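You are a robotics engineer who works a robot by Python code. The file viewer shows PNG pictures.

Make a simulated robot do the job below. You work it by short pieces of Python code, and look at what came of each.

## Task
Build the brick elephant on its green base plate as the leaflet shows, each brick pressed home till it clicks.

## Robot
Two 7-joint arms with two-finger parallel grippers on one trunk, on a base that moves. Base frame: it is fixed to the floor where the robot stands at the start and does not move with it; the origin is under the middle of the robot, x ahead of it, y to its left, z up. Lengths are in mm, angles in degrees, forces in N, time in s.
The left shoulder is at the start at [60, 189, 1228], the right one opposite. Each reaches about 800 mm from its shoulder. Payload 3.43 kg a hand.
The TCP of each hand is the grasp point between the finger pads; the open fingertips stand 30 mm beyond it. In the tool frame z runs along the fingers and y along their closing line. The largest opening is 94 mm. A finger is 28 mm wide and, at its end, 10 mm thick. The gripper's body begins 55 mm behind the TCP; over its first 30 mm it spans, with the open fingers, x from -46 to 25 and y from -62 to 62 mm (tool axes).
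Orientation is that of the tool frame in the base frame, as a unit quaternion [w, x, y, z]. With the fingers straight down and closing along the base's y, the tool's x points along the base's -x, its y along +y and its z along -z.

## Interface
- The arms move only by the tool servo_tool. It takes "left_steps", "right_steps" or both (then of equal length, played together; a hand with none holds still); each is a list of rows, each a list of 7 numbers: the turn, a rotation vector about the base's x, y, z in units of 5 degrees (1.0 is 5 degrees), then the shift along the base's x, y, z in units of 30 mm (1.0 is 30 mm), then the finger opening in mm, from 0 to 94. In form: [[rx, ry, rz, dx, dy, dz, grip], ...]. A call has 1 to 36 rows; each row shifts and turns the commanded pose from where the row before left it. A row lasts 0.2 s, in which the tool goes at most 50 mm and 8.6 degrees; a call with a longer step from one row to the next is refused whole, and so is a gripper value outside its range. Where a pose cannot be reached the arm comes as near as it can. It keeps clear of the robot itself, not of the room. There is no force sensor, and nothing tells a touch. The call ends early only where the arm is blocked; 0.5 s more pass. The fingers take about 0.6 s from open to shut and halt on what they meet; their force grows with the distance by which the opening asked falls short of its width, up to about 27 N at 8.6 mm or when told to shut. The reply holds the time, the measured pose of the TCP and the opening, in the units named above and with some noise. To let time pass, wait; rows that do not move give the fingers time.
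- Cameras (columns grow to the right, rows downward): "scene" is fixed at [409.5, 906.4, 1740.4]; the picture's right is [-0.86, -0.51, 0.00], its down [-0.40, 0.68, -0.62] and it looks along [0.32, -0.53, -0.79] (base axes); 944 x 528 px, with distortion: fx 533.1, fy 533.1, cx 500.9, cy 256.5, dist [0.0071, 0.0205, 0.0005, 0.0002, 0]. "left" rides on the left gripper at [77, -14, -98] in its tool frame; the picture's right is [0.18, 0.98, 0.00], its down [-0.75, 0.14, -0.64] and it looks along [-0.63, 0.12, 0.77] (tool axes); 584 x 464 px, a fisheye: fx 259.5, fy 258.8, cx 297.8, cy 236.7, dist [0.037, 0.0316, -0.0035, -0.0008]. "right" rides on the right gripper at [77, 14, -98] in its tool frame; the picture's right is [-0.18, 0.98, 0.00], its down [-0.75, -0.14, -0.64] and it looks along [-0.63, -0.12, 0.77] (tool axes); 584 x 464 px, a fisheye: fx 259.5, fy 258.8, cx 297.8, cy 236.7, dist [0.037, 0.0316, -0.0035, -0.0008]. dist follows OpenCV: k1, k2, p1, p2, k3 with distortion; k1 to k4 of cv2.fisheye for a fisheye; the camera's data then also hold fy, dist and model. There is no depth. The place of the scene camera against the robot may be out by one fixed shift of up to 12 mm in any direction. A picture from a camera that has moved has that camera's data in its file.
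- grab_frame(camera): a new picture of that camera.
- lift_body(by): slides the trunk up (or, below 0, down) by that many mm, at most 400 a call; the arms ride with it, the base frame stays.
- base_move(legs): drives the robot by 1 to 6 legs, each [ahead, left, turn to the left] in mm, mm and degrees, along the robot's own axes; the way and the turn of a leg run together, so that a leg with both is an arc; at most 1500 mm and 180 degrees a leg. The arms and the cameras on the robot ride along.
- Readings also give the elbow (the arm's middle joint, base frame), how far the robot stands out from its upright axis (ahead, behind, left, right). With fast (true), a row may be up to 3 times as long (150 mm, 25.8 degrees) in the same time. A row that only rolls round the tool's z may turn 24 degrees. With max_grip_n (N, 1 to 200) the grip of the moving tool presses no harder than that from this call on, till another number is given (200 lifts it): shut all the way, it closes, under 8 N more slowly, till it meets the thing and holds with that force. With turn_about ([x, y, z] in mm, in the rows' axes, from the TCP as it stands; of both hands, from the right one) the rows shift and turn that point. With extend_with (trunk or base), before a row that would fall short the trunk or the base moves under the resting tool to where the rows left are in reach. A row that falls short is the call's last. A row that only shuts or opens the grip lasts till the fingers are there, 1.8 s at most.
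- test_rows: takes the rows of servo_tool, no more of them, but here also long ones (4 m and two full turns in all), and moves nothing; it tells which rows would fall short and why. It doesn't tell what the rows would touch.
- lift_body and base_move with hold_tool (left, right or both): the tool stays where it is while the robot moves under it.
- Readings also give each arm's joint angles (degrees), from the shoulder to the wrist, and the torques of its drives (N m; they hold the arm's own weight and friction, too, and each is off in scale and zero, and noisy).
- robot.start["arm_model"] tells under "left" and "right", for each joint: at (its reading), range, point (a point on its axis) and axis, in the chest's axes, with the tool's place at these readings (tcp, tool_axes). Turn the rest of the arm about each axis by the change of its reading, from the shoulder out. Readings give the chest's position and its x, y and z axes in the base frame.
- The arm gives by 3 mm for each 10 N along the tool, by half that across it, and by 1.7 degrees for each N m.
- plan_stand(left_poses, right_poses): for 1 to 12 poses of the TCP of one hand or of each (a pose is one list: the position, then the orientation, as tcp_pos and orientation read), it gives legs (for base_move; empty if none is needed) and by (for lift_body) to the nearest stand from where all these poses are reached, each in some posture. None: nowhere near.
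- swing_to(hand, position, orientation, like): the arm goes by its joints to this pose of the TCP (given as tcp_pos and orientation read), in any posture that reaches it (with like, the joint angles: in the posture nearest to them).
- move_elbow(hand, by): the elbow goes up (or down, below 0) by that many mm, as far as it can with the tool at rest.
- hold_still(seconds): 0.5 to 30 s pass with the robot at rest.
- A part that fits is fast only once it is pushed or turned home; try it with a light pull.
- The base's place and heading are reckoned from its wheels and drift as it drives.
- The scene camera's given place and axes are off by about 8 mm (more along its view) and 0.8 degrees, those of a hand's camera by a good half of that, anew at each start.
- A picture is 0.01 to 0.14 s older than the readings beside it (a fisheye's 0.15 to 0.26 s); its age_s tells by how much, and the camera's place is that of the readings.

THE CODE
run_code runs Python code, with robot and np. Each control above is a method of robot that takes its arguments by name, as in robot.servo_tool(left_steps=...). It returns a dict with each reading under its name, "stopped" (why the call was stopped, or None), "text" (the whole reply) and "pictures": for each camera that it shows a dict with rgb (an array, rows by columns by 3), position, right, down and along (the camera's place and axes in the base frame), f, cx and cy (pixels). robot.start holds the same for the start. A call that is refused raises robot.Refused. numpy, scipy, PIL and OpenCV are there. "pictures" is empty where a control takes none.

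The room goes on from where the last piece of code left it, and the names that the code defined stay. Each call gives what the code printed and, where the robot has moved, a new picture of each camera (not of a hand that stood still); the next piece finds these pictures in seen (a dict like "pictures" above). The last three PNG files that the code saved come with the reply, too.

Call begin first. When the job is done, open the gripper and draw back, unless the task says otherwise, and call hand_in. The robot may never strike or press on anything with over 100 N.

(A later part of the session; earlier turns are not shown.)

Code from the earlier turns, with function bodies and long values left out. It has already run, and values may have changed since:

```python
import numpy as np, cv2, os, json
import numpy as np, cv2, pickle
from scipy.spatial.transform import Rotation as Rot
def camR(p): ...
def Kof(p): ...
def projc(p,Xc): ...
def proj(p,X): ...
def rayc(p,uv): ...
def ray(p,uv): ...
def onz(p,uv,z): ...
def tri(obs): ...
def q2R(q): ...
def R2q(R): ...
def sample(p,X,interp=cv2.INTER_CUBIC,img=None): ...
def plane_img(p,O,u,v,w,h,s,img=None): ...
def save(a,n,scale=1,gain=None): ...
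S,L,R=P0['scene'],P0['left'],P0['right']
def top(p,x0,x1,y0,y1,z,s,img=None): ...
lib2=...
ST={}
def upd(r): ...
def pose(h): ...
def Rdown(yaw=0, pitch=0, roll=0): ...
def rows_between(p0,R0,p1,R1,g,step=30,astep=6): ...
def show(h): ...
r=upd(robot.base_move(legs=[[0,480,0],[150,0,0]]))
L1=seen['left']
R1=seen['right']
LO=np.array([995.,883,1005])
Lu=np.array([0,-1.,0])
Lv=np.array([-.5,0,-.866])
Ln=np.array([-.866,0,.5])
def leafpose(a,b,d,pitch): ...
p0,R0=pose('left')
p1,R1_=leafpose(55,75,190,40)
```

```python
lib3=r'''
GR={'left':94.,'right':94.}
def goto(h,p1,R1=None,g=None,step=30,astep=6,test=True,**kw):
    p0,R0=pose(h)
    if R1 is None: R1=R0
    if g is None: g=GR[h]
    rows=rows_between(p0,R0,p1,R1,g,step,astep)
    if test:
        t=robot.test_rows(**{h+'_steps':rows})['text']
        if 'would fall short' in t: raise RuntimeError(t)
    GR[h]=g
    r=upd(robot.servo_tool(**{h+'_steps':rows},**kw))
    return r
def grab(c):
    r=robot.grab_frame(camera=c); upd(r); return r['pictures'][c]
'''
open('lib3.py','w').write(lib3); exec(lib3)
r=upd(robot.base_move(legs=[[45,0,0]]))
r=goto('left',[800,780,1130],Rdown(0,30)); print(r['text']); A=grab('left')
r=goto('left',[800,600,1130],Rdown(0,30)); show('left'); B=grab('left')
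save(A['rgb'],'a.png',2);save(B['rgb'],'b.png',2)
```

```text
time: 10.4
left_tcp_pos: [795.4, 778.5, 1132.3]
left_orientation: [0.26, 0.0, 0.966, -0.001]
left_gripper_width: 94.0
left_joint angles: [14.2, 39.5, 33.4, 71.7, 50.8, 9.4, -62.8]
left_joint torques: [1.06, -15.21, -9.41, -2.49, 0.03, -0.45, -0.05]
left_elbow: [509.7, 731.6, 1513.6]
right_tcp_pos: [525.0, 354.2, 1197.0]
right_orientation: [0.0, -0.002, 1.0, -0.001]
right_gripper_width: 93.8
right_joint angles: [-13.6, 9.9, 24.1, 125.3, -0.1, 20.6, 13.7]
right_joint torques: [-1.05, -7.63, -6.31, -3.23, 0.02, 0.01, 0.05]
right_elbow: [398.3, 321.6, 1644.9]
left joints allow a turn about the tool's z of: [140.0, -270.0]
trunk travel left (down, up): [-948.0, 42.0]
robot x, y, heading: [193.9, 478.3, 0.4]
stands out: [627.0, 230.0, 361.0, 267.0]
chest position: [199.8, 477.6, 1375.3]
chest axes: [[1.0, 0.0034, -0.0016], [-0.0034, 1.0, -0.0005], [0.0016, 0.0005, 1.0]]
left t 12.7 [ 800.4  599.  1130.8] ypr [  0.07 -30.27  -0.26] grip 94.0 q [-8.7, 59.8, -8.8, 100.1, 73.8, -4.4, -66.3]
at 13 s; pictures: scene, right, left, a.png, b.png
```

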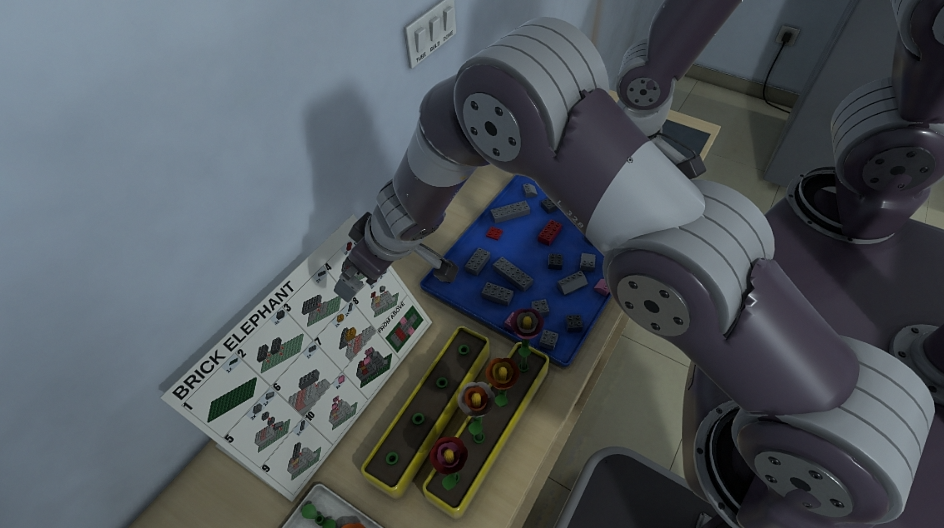

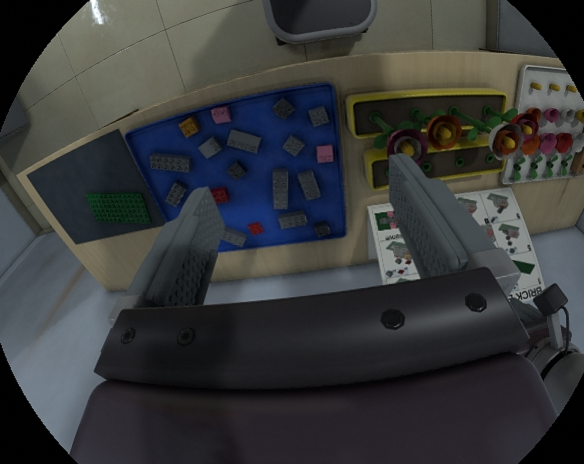

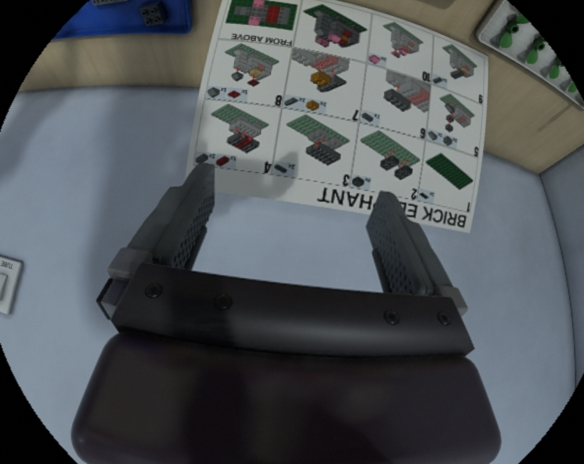

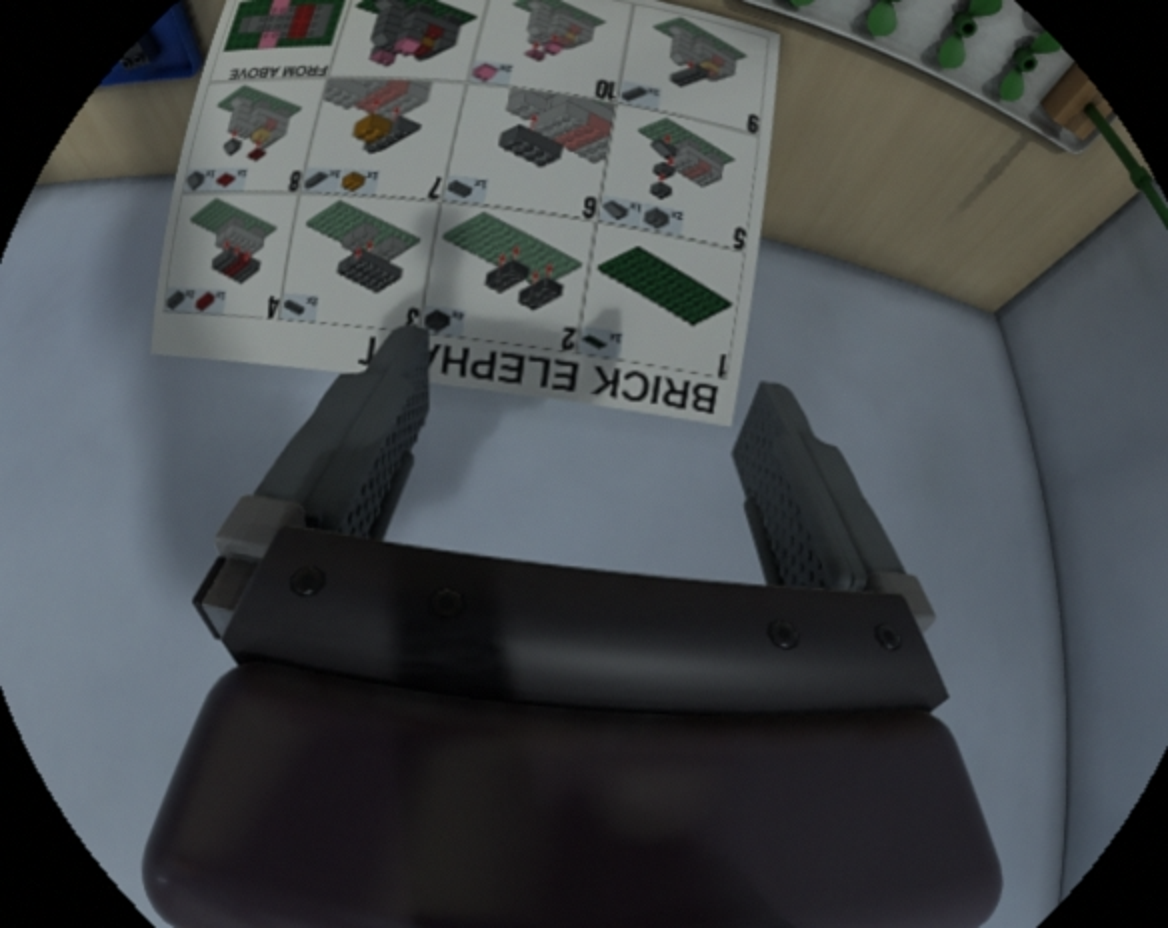

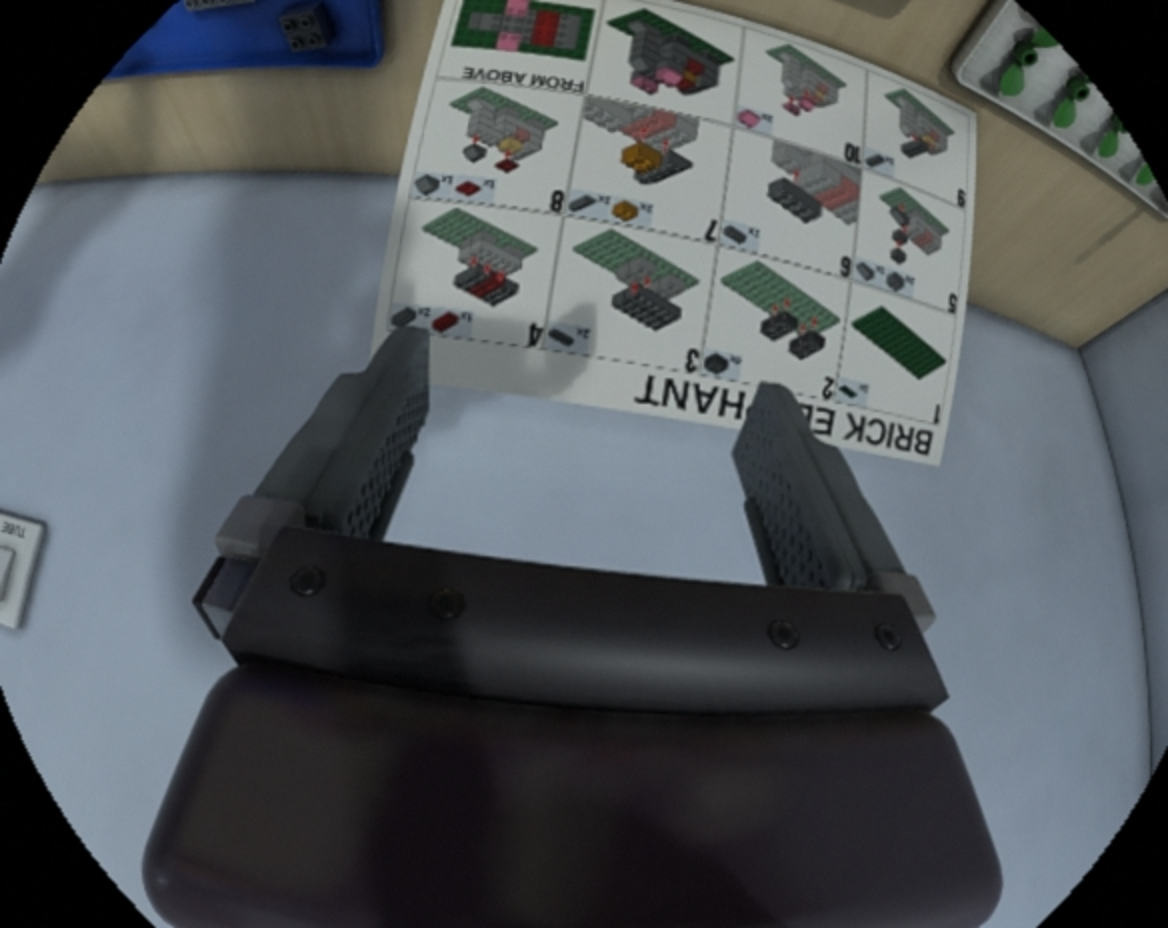

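```python
pts={'TL':((732,425),(941,465),(0,0)),'BL':((780,35),(978,113),(0,297)),'g11':((596,223),(853,283),(110,115)),'g21':((440,203),(718,245),(210,115)),'g31':((298,193),(565,214),(310,115)),'g12':((618,103),(862,163),(110,203)),'g22':((467,83),(733,128),(210,203)),'g32':((323,78),(584,95),(310,203))}
Xs=[];ab=[]
for k,(a,b,c) in pts.items():
    X,e=tri([(A,np.array(a)/2-.25),(B,np.array(b)/2-.25)]); print(k,X,e); Xs.append(X); ab.append([1,*c])
M=np.linalg.lstsq(np.array(ab,float),np.array(Xs),rcond=None)[0]; print(M, np.linalg.norm(M[1:],axis=1))
LO=M[0];Lu=M[1]/np.linalg.norm(M[1]);Lv=M[2]/np.linalg.norm(M[2]);Ln=np.cross(Lv,Lu);print(Ln)
save(plane_img(B,LO-10*Lu-10*Lv,Lu,Lv,440,320,3),'a.png',gain=.8)
```

```text
TL [ 956.87  880.39 1028.13] [array([-0. ,  0.1]), array([ 0. , -0.1])]
BL [814.67 876.07 780.74] [array([ 0.2, -0.6]), array([-0.2,  0.5])]
g11 [902.48 773.83 933.66] [array([-0.,  0.]), array([ 0., -0.])]
g21 [905.26 676.47 931.93] [array([ 0. , -0.4]), array([-0.1,  0.4])]
g31 [904.26 579.99 933.42] [array([ 0. , -0.3]), array([-0. ,  0.3])]
g12 [863.05 774.1  851.69] [array([ 0.2, -1.3]), array([-0.4,  1.1])]
g22 [863.89 675.86 857.36] [array([-0. ,  0.2]), array([ 0.1, -0.2])]
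g32 [862.4  577.6  862.36] [array([ 0., -0.]), array([-0.,  0.])]
[[ 957.01  881.1  1027.43]
 [   0.01   -0.97    0.01]
 [  -0.48   -0.01   -0.84]] [0.97 0.97]
[-0.87 -0.    0.49]
at 13 s; pictures: a.png
```

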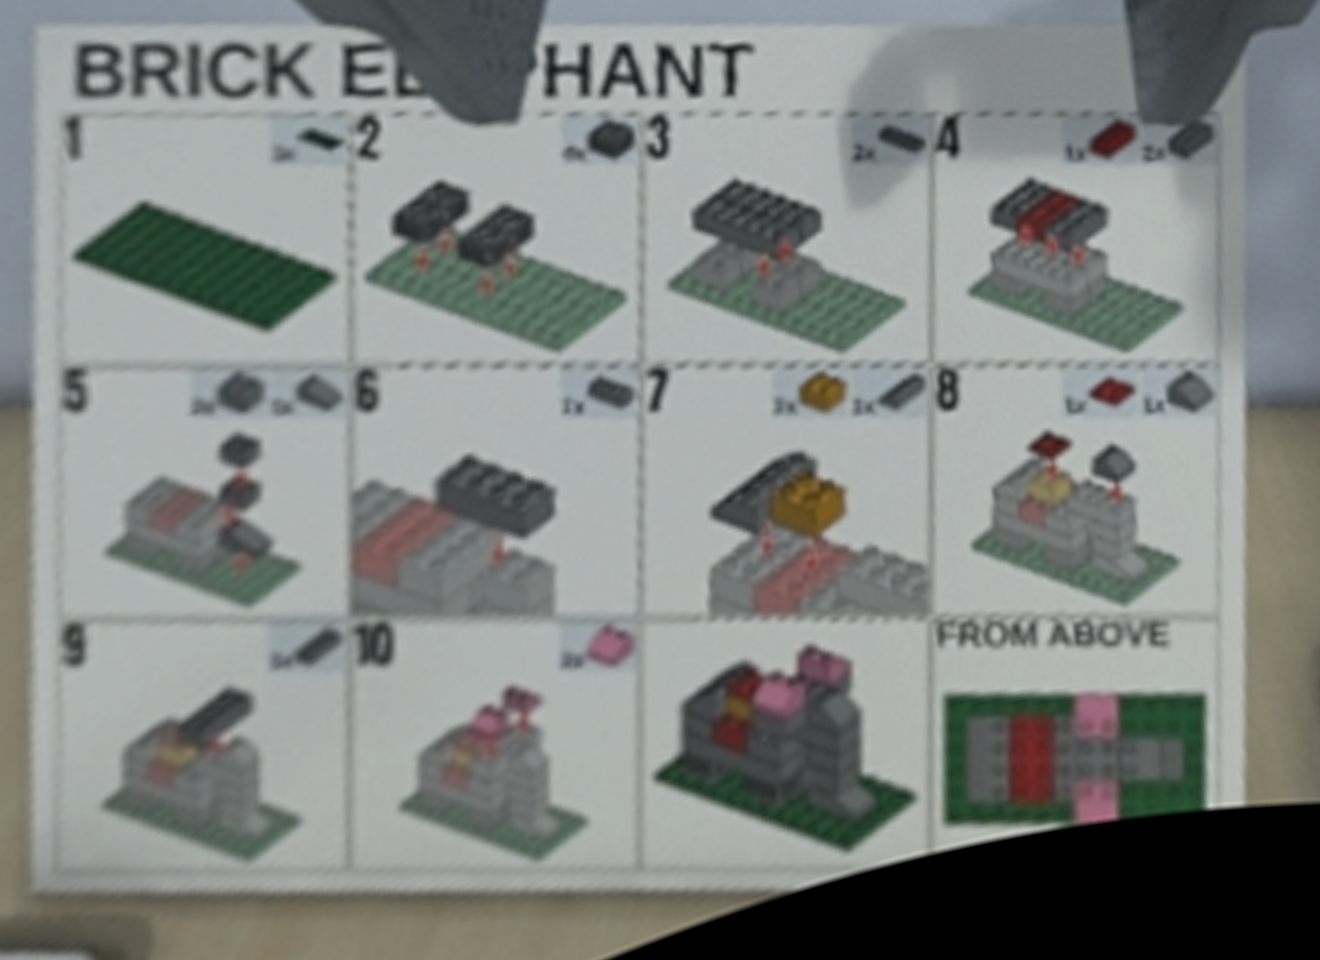

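```python
CA=[58,155,252,349]; CB=[70,154,238]
def cellimg(p,i,j,s=8):
    return plane_img(p,LO+(CA[i]-52)*Lu+(CB[j]-46)*Lv,Lu,Lv,104,92,s)
def avg(c,n=4):
    ps=[grab(c) for i in range(n)]
    p=dict(ps[-1]); p['rgb']=np.mean([q['rgb'].astype(np.float32) for q in ps],0); return p
V={}
for i in (3,2,1,0):
    p,Rr=leafpose(CA[i]+10,CB[0]+10,176,42)
    goto('left',p,Rr); upd(robot.hold_still(seconds=0.5)); show('left')
    V[i,0]=avg('left')
save(np.clip(np.hstack([cellimg(V[0,0],0,0),cellimg(V[1,0],1,0)]),0,255),'a.png',gain=.7)
save(np.clip(np.hstack([cellimg(V[2,0],2,0),cellimg(V[3,0],3,0)]),0,255),'b.png',gain=.7)
```

```text
left t 14.8 [ 891.8  536.5 1027.8] ypr [  0.14 -42.09  -0.06] grip 94.0 q [-15.0, 87.9, -8.2, 63.2, 68.0, -10.8, -56.5]
left t 16.6 [ 889.8  631.4 1023.9] ypr [  0.14 -42.09  -0.06] grip 94.0 q [-4.3, 77.5, 10.6, 57.9, 20.0, -8.6, -16.6]
left t 18.4 [ 888.   727.9 1022.9] ypr [ -0.23 -42.09  -0.03] grip 94.0 q [7.0, 78.8, 7.2, 60.2, -32.3, -9.5, 26.3]
left t 20.8 [ 886.9  823.8 1025.5] ypr [  0.29 -41.94  -0.11] grip 94.0 q [17.5, 89.6, -9.9, 62.0, -78.5, -12.0, 65.0]
at 21 s; pictures: scene, left, a.png, b.png
```

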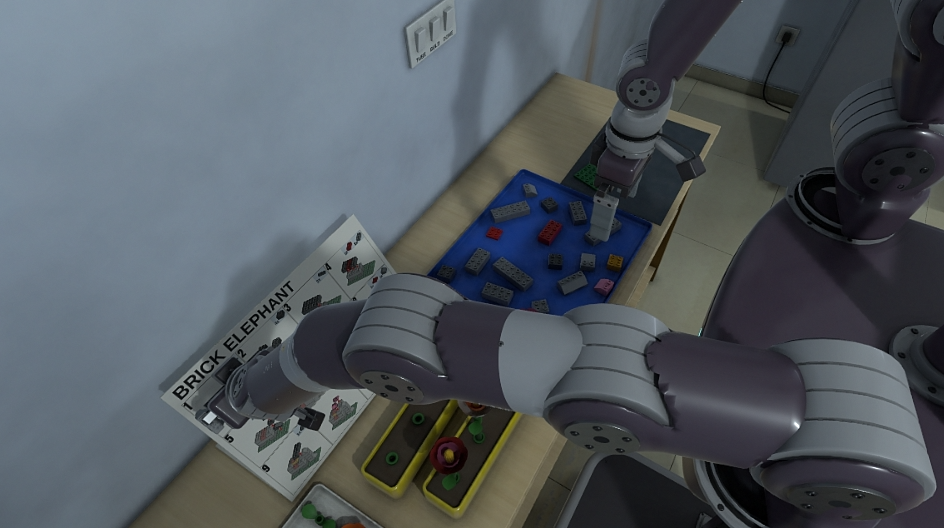

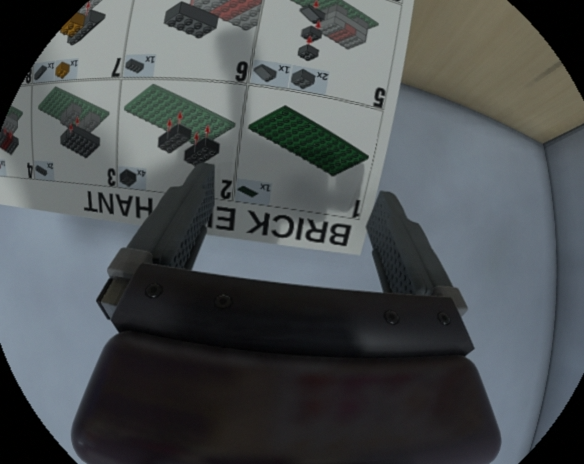

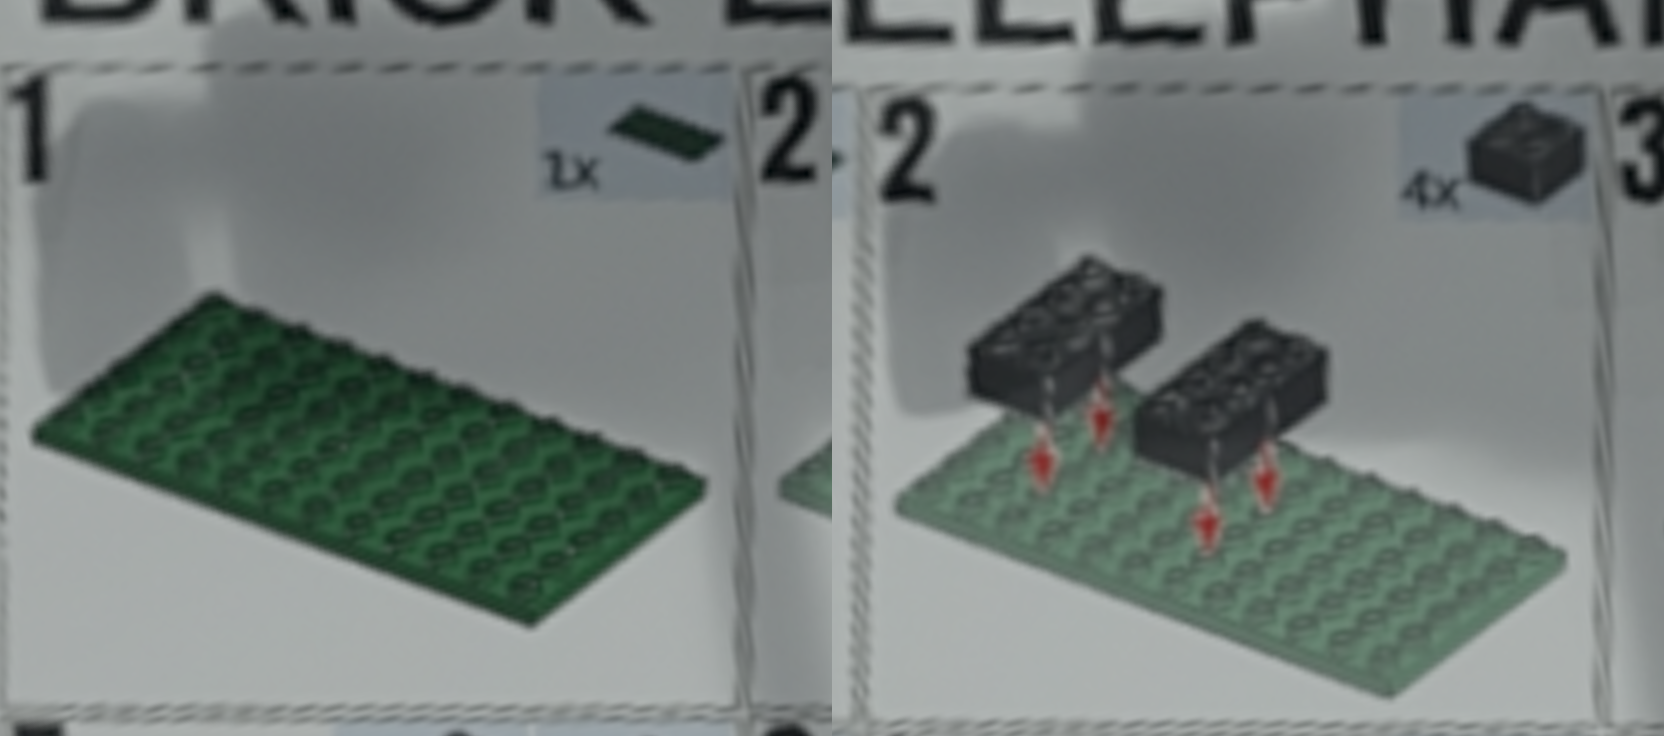

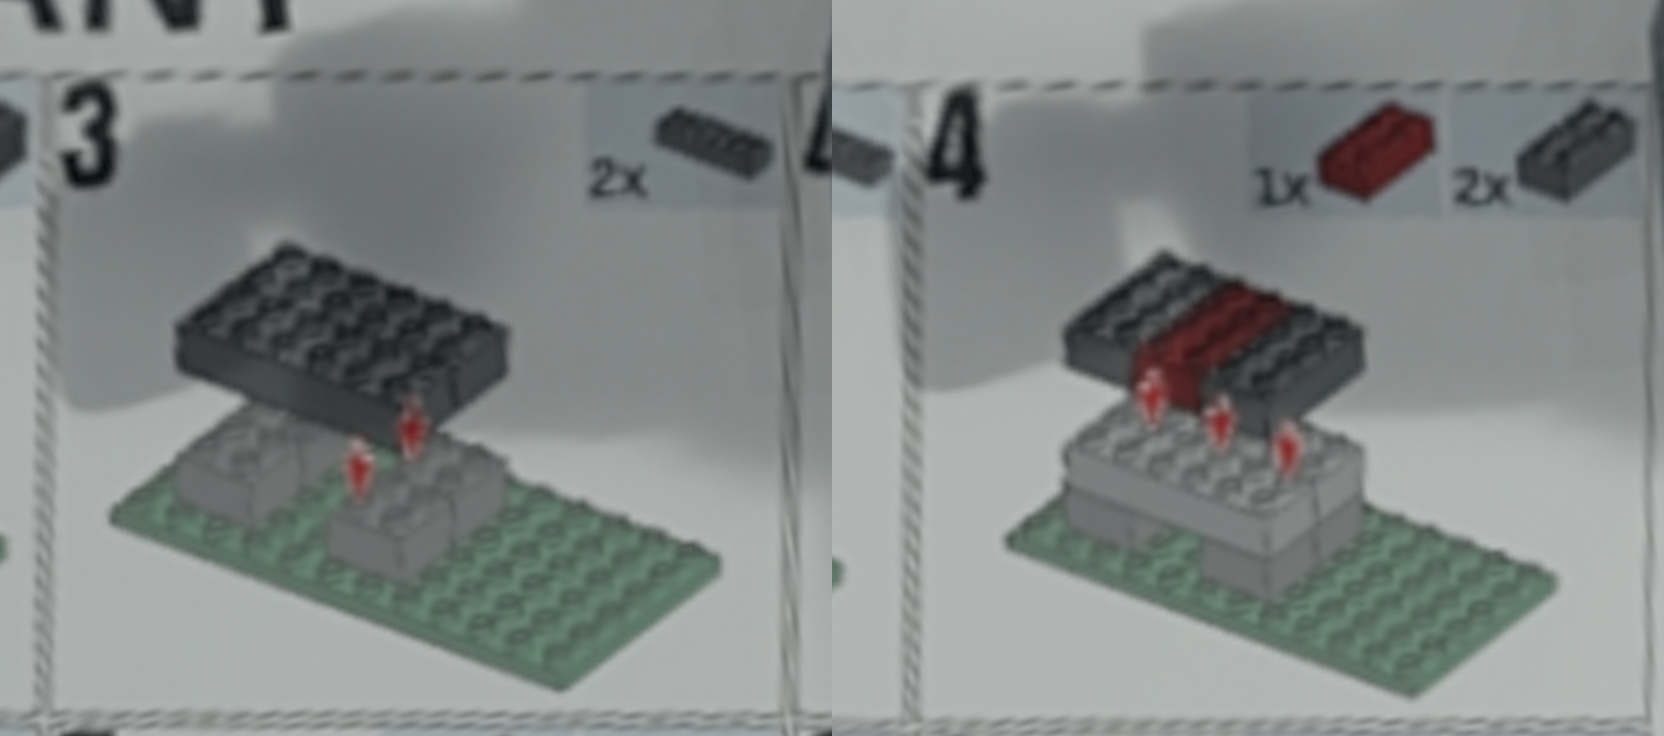

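```python
for i in (0,1,2,3):
    p,Rr=leafpose(CA[i]+10,CB[1]-5,176,36)
    goto('left',p,Rr); upd(robot.hold_still(seconds=0.5)); show('left'); print(ST['left_elbow'], (pose('left')[0]-LO)@Ln)
    V[i,1]=avg('left')
save(np.clip(np.hstack([cellimg(V[0,1],0,1),cellimg(V[1,1],1,1)]),0,255),'a.png',gain=.7)
save(np.clip(np.hstack([cellimg(V[2,1],2,1),cellimg(V[3,1],3,1)]),0,255),'b.png',gain=.7)
```

```text
left t 22.6 [853.  825.4 951.6] ypr [ -0.27 -36.     0.09] grip 94.0 q [18.2, 98.6, -9.8, 56.5, -90.3, -10.7, 75.1]
[556.0, 766.1, 1319.8] 53.36215346008445
left t 24.8 [849.  725.7 951.9] ypr [ -0.27 -36.     0.09] grip 94.0 q [7.0, 83.3, 14.9, 52.2, -34.1, -7.5, 27.9]
[565.6, 706.6, 1339.5] 57.41033334440966
left t 26.7 [852.8 630.6 952.5] ypr [  0.41 -35.75   0.23] grip 94.0 q [-4.6, 77.1, 48.1, 11.0, -20.6, 8.5, 24.3]
[519.9, 647.3, 1291.3] 54.80035767993199
left t 28.9 [856.6 533.1 951.5] ypr [ -0.5  -36.36   0.04] grip 94.0 q [-15.7, 83.3, 40.0, 9.1, -36.5, 15.1, 47.7]
[520.8, 596.0, 1274.0] 51.411875793227054
at 29 s; pictures: scene, left, a.png, b.png
```

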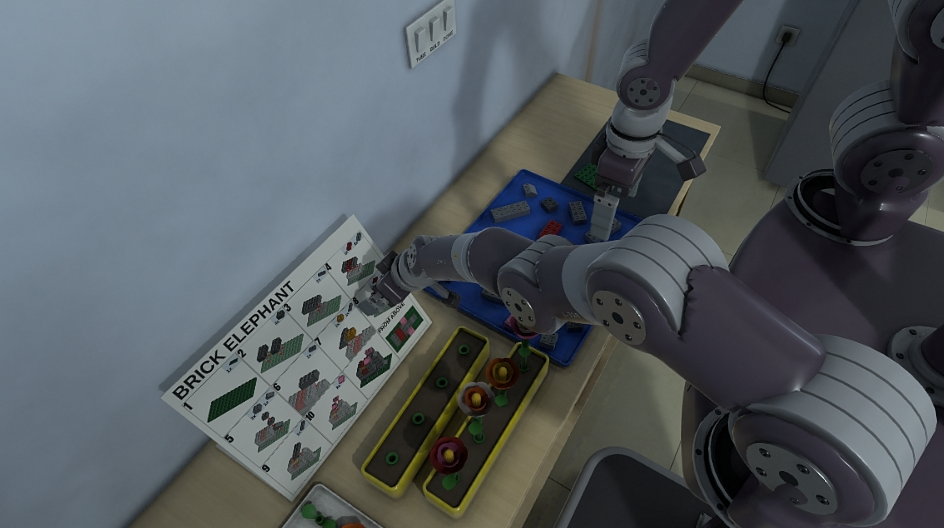

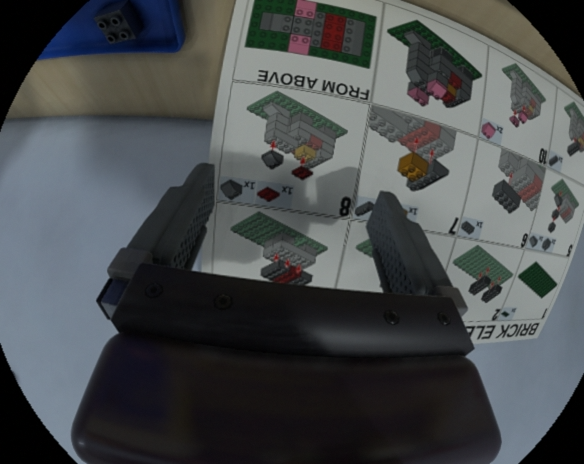

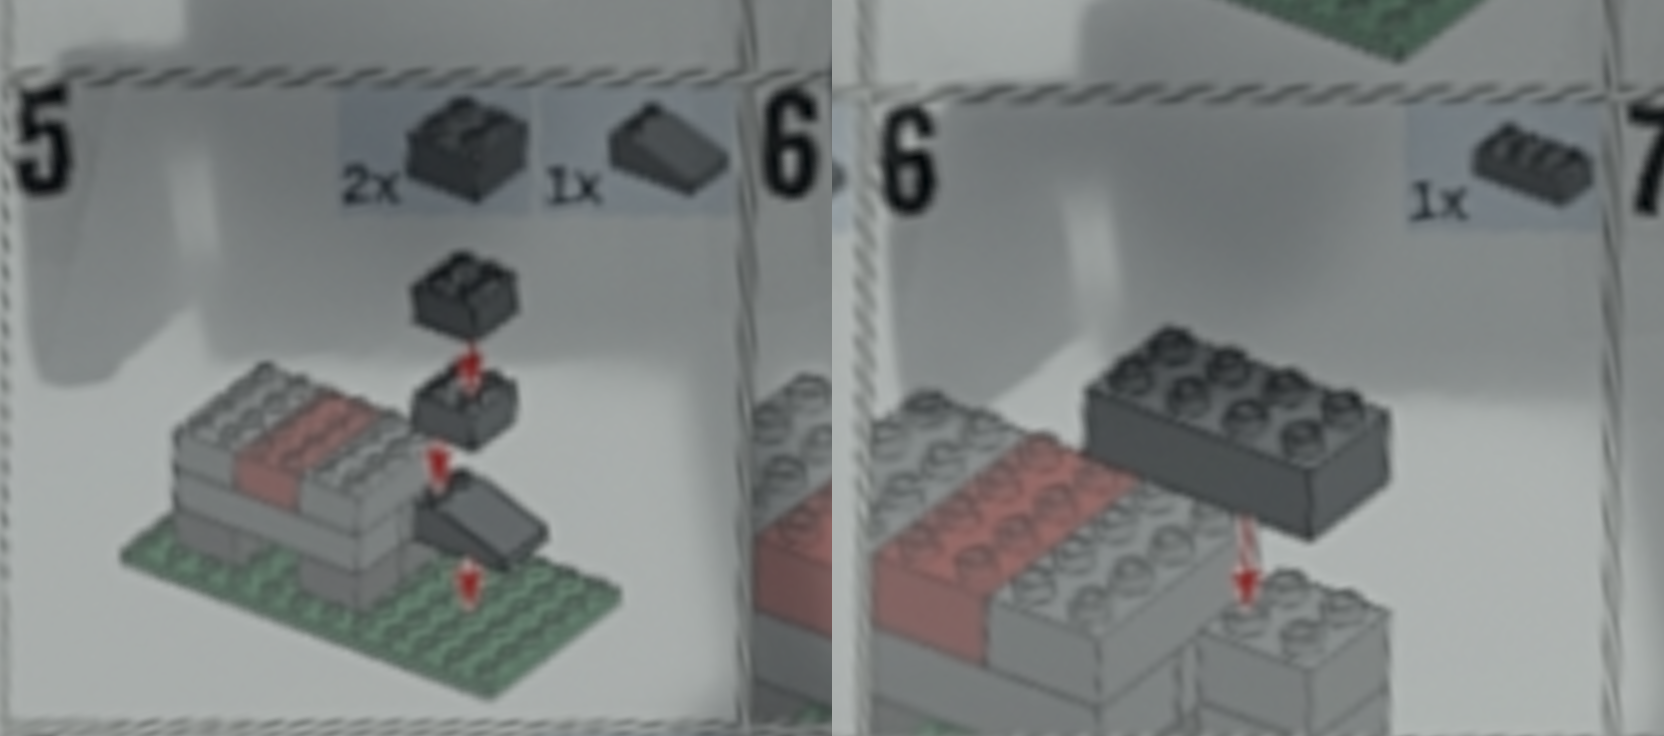

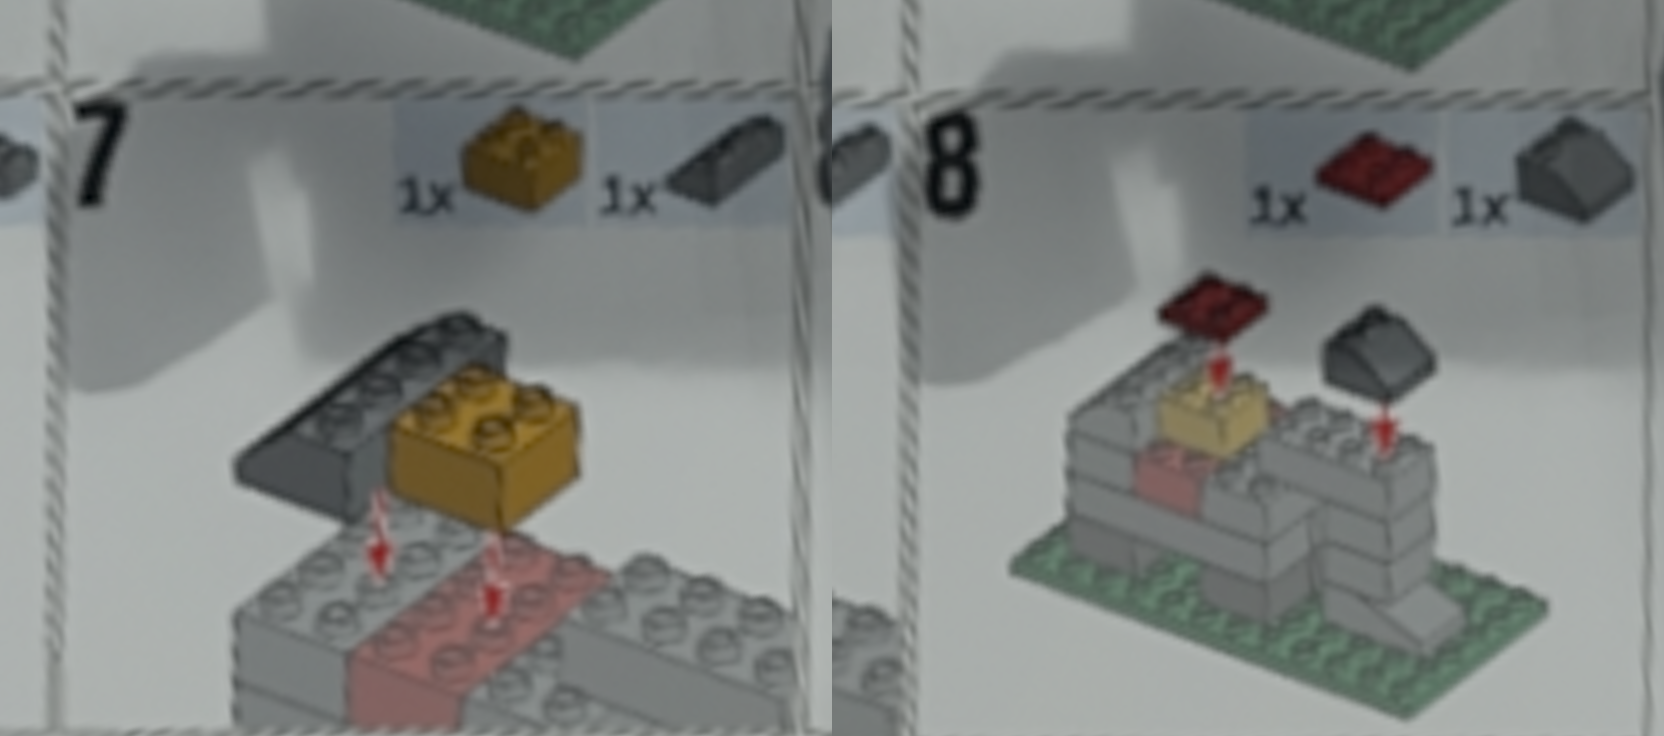

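```python
for i in (3,2,1,0):
    p,Rr=leafpose(CA[i]+(0 if i==3 else 10 if i>0 else 25),190,176,28)
    goto('left',p,Rr); upd(robot.hold_still(seconds=0.5)); show('left'); print(ST['left_elbow'], (pose('left')[0]-LO)@Ln)
    V[i,2]=avg('left')
save(np.clip(np.hstack([cellimg(V[0,2],0,2),cellimg(V[1,2],1,2)]),0,255),'a.png',gain=.7)
save(np.clip(np.hstack([cellimg(V[2,2],2,2),cellimg(V[3,2],3,2)]),0,255),'b.png',gain=.6)
```

```text
left t 30.4 [827.6 544.4 902.6] ypr [  0.22 -28.02   0.06] grip 94.0 q [-14.7, 91.2, 25.4, 22.8, -27.7, 14.8, 39.9]
[533.5, 593.1, 1269.2] 52.49458608252482
left t 32.1 [825.5 630.4 901. ] ypr [  0.22 -27.65  -0.41] grip 94.0 q [-4.6, 88.7, 20.9, 37.2, -18.3, 5.8, 22.3]
[551.0, 644.4, 1292.3] 53.17086991888404
left t 34.6 [826.1 724.8 900.8] ypr [  0.03 -28.02  -0.13] grip 94.0 q [6.8, 88.8, 28.6, 25.4, 19.6, 9.8, -25.4]
[539.1, 700.3, 1276.6] 52.15258526531213
left t 36.2 [827.  809.8 896.1] ypr [ -0.13 -28.02   0.5 ] grip 94.0 q [16.4, 97.9, 21.9, 15.5, 23.2, 18.9, -37.1]
[525.3, 746.2, 1245.8] 48.69489017724646
at 36 s; pictures: scene, left, a.png, b.png
```

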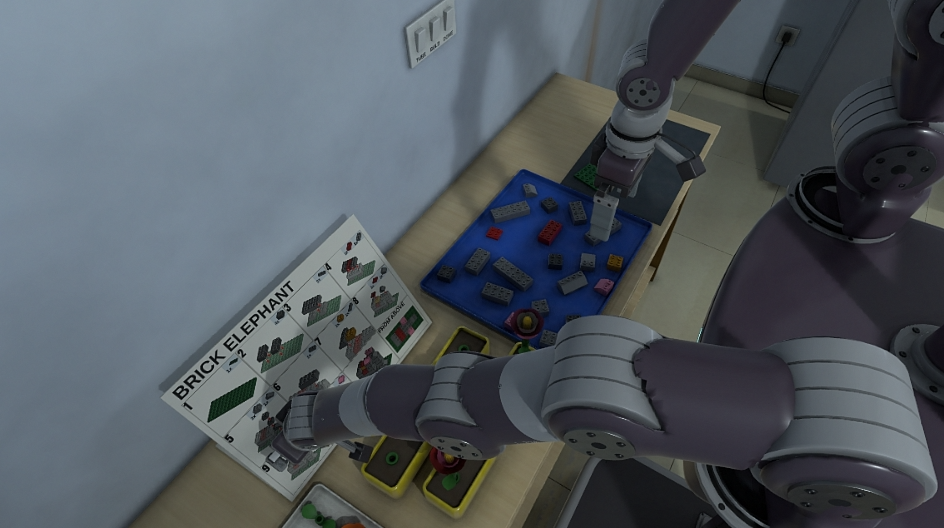

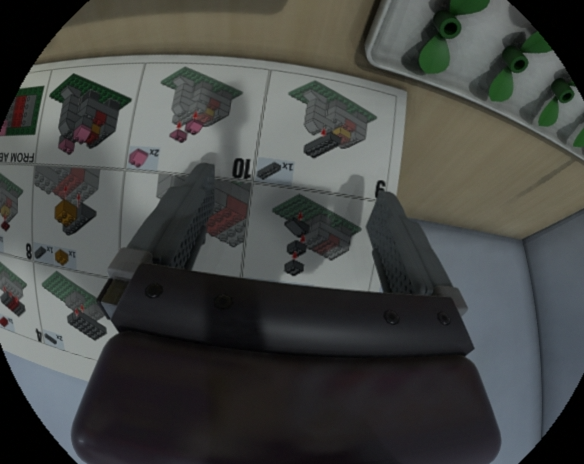

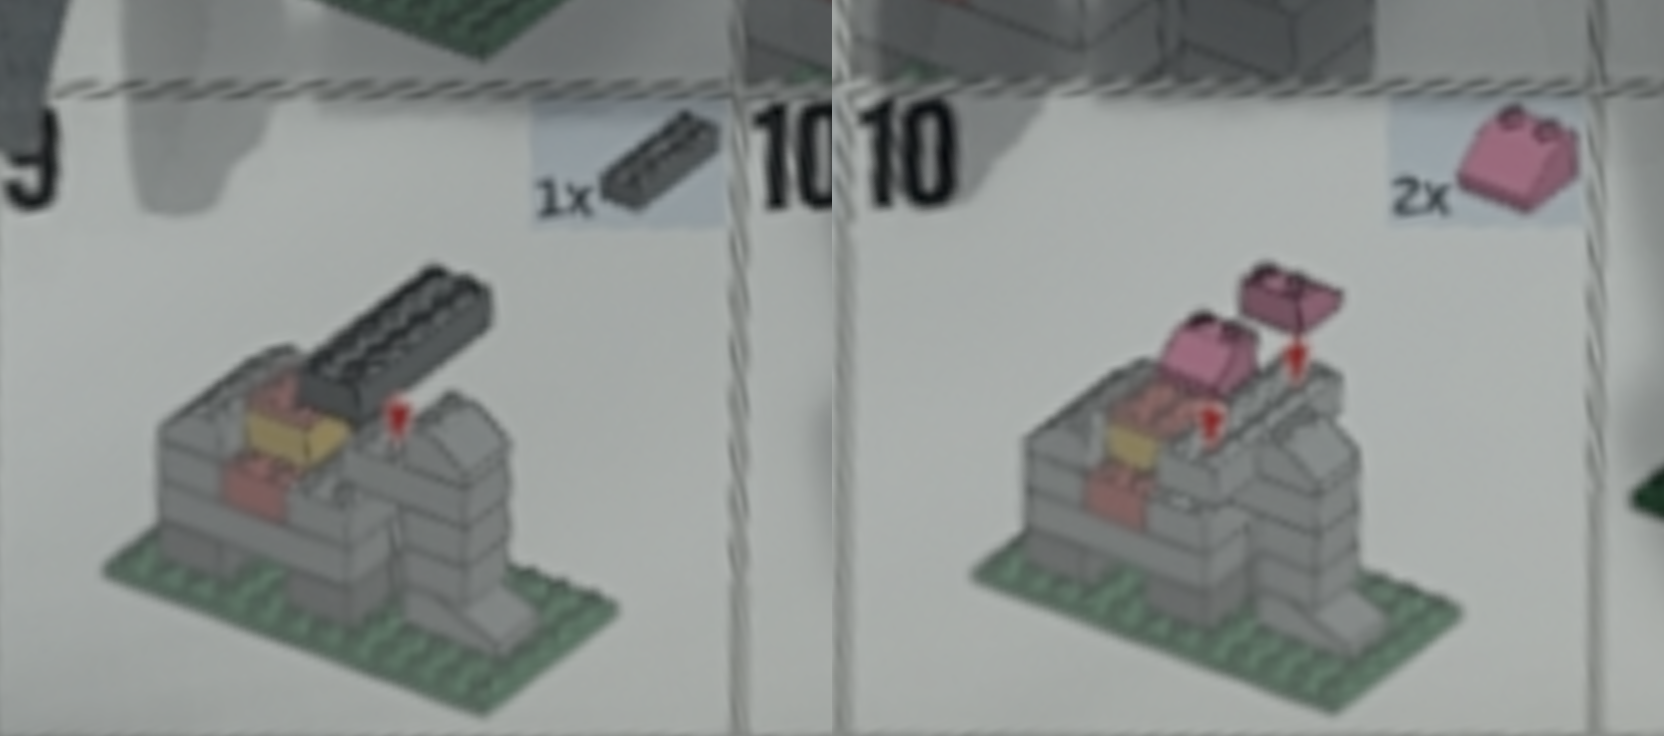

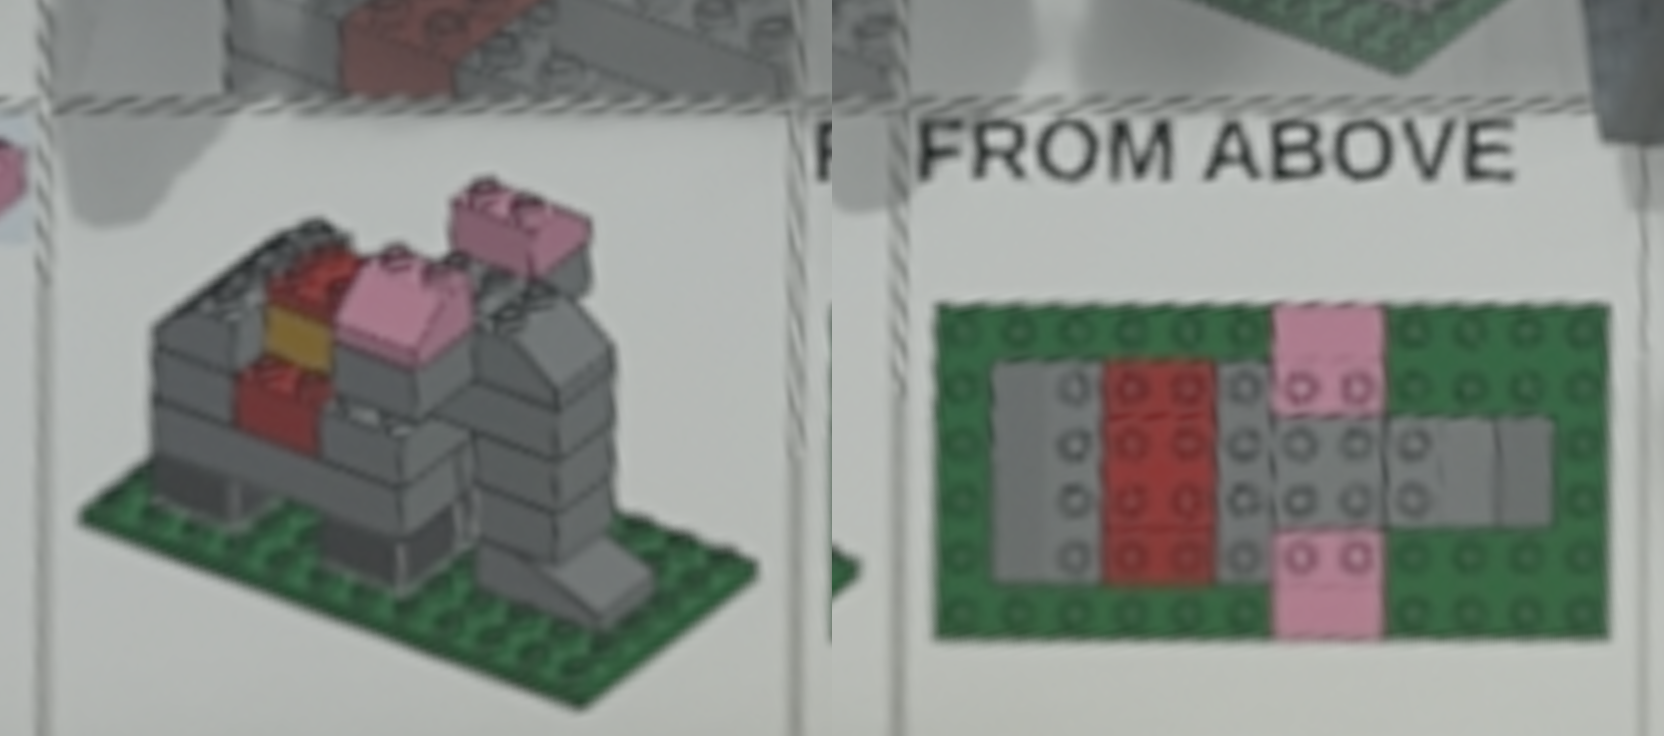

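```python
pickle.dump((V,LO,Lu,Lv),open('leaf.pkl','wb'))
goto('left',[800,800,1020],Rdown(0,25))
goto('left',[760,780,1200],Rdown(0,10))
goto('left',[480,800,1220],Rdown(0,0)); show('left')
# model: name, kind, col0,row0,ncol,nrow,level(z in bricks),height,slope dir
MODEL=[('leg1',1,1,2,2,0,1,None),('leg2',1,3,2,2,0,1,None),('leg3',5,1,2,2,0,1,None),('leg4',5,3,2,2,0,1,None),
('belly1',1,1,6,2,1,1,None),('belly2',1,3,6,2,1,1,None),('back1',1,1,2,4,2,1,None),('red',3,1,2,4,2,1,None),('back2',5,1,2,4,2,1,None),
('tip',8,2,3,2,0,1,'+c'),('trunk1',8,2,2,2,1,1,None),('trunk2',8,2,2,2,2,1,None),('head',6,2,4,2,3,1,None),('rump',1,1,2,4,3,1,'-c'),('orange',3,2,2,2,3,1,None),
('redplate',3,2,2,2,4,1/3,None),('brow',8,2,2,2,4,1,'+c'),('ears',6,0,2,6,4,1,None),('pink1',6,0,2,2,5,1,'-r'),('pink2',6,4,2,2,5,1,'+r')]
def overlay(i,j,c00,c120,c126,hz,n,s=2):
    im=np.clip(cellimg(V[i,j],i,j,8*s),0,255); im=(255*(im/255)**.6).astype(np.uint8).copy()
    c00,c120,c126=[np.array(c,float)*s for c in(c00,c120,c126)]
    f=lambda c,r,z:tuple(np.round(c00+(c120-c00)*c/12+(c126-c120)*r/6+np.array([0,-hz*s*z])).astype(int))
    for nm,c,r,nc,nr,l,h,sl in MODEL[:n]:
        for a,b in [((c,r,l),(c+nc,r,l)),((c+nc,r,l),(c+nc,r+nr,l)),((c,r,l),(c,r,l+h*.3)),((c+nc,r,l),(c+nc,r,l+h*.3))]:
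            cv2.line(im,f(*a),f(*b),(0,255,255),1,cv2.LINE_AA)
    return im
save(overlay(2,2,(80,513),(583,702),(758,565),52,20)[300:,:],'a.png')
save(overlay(3,1,(1010-832,565),(1410-832,713),(1549-832,602),41.5,15)[500:,:],'b.png')
```

```text
left t 42.5 [ 481.1  801.2 1220.6] ypr [-0.12  0.23 -0.34] grip 94.0 q [30.7, -8.9, 47.5, 113.1, 0.3, 28.6, -31.3]
at 43 s; pictures: scene, left, a.png, b.png
```

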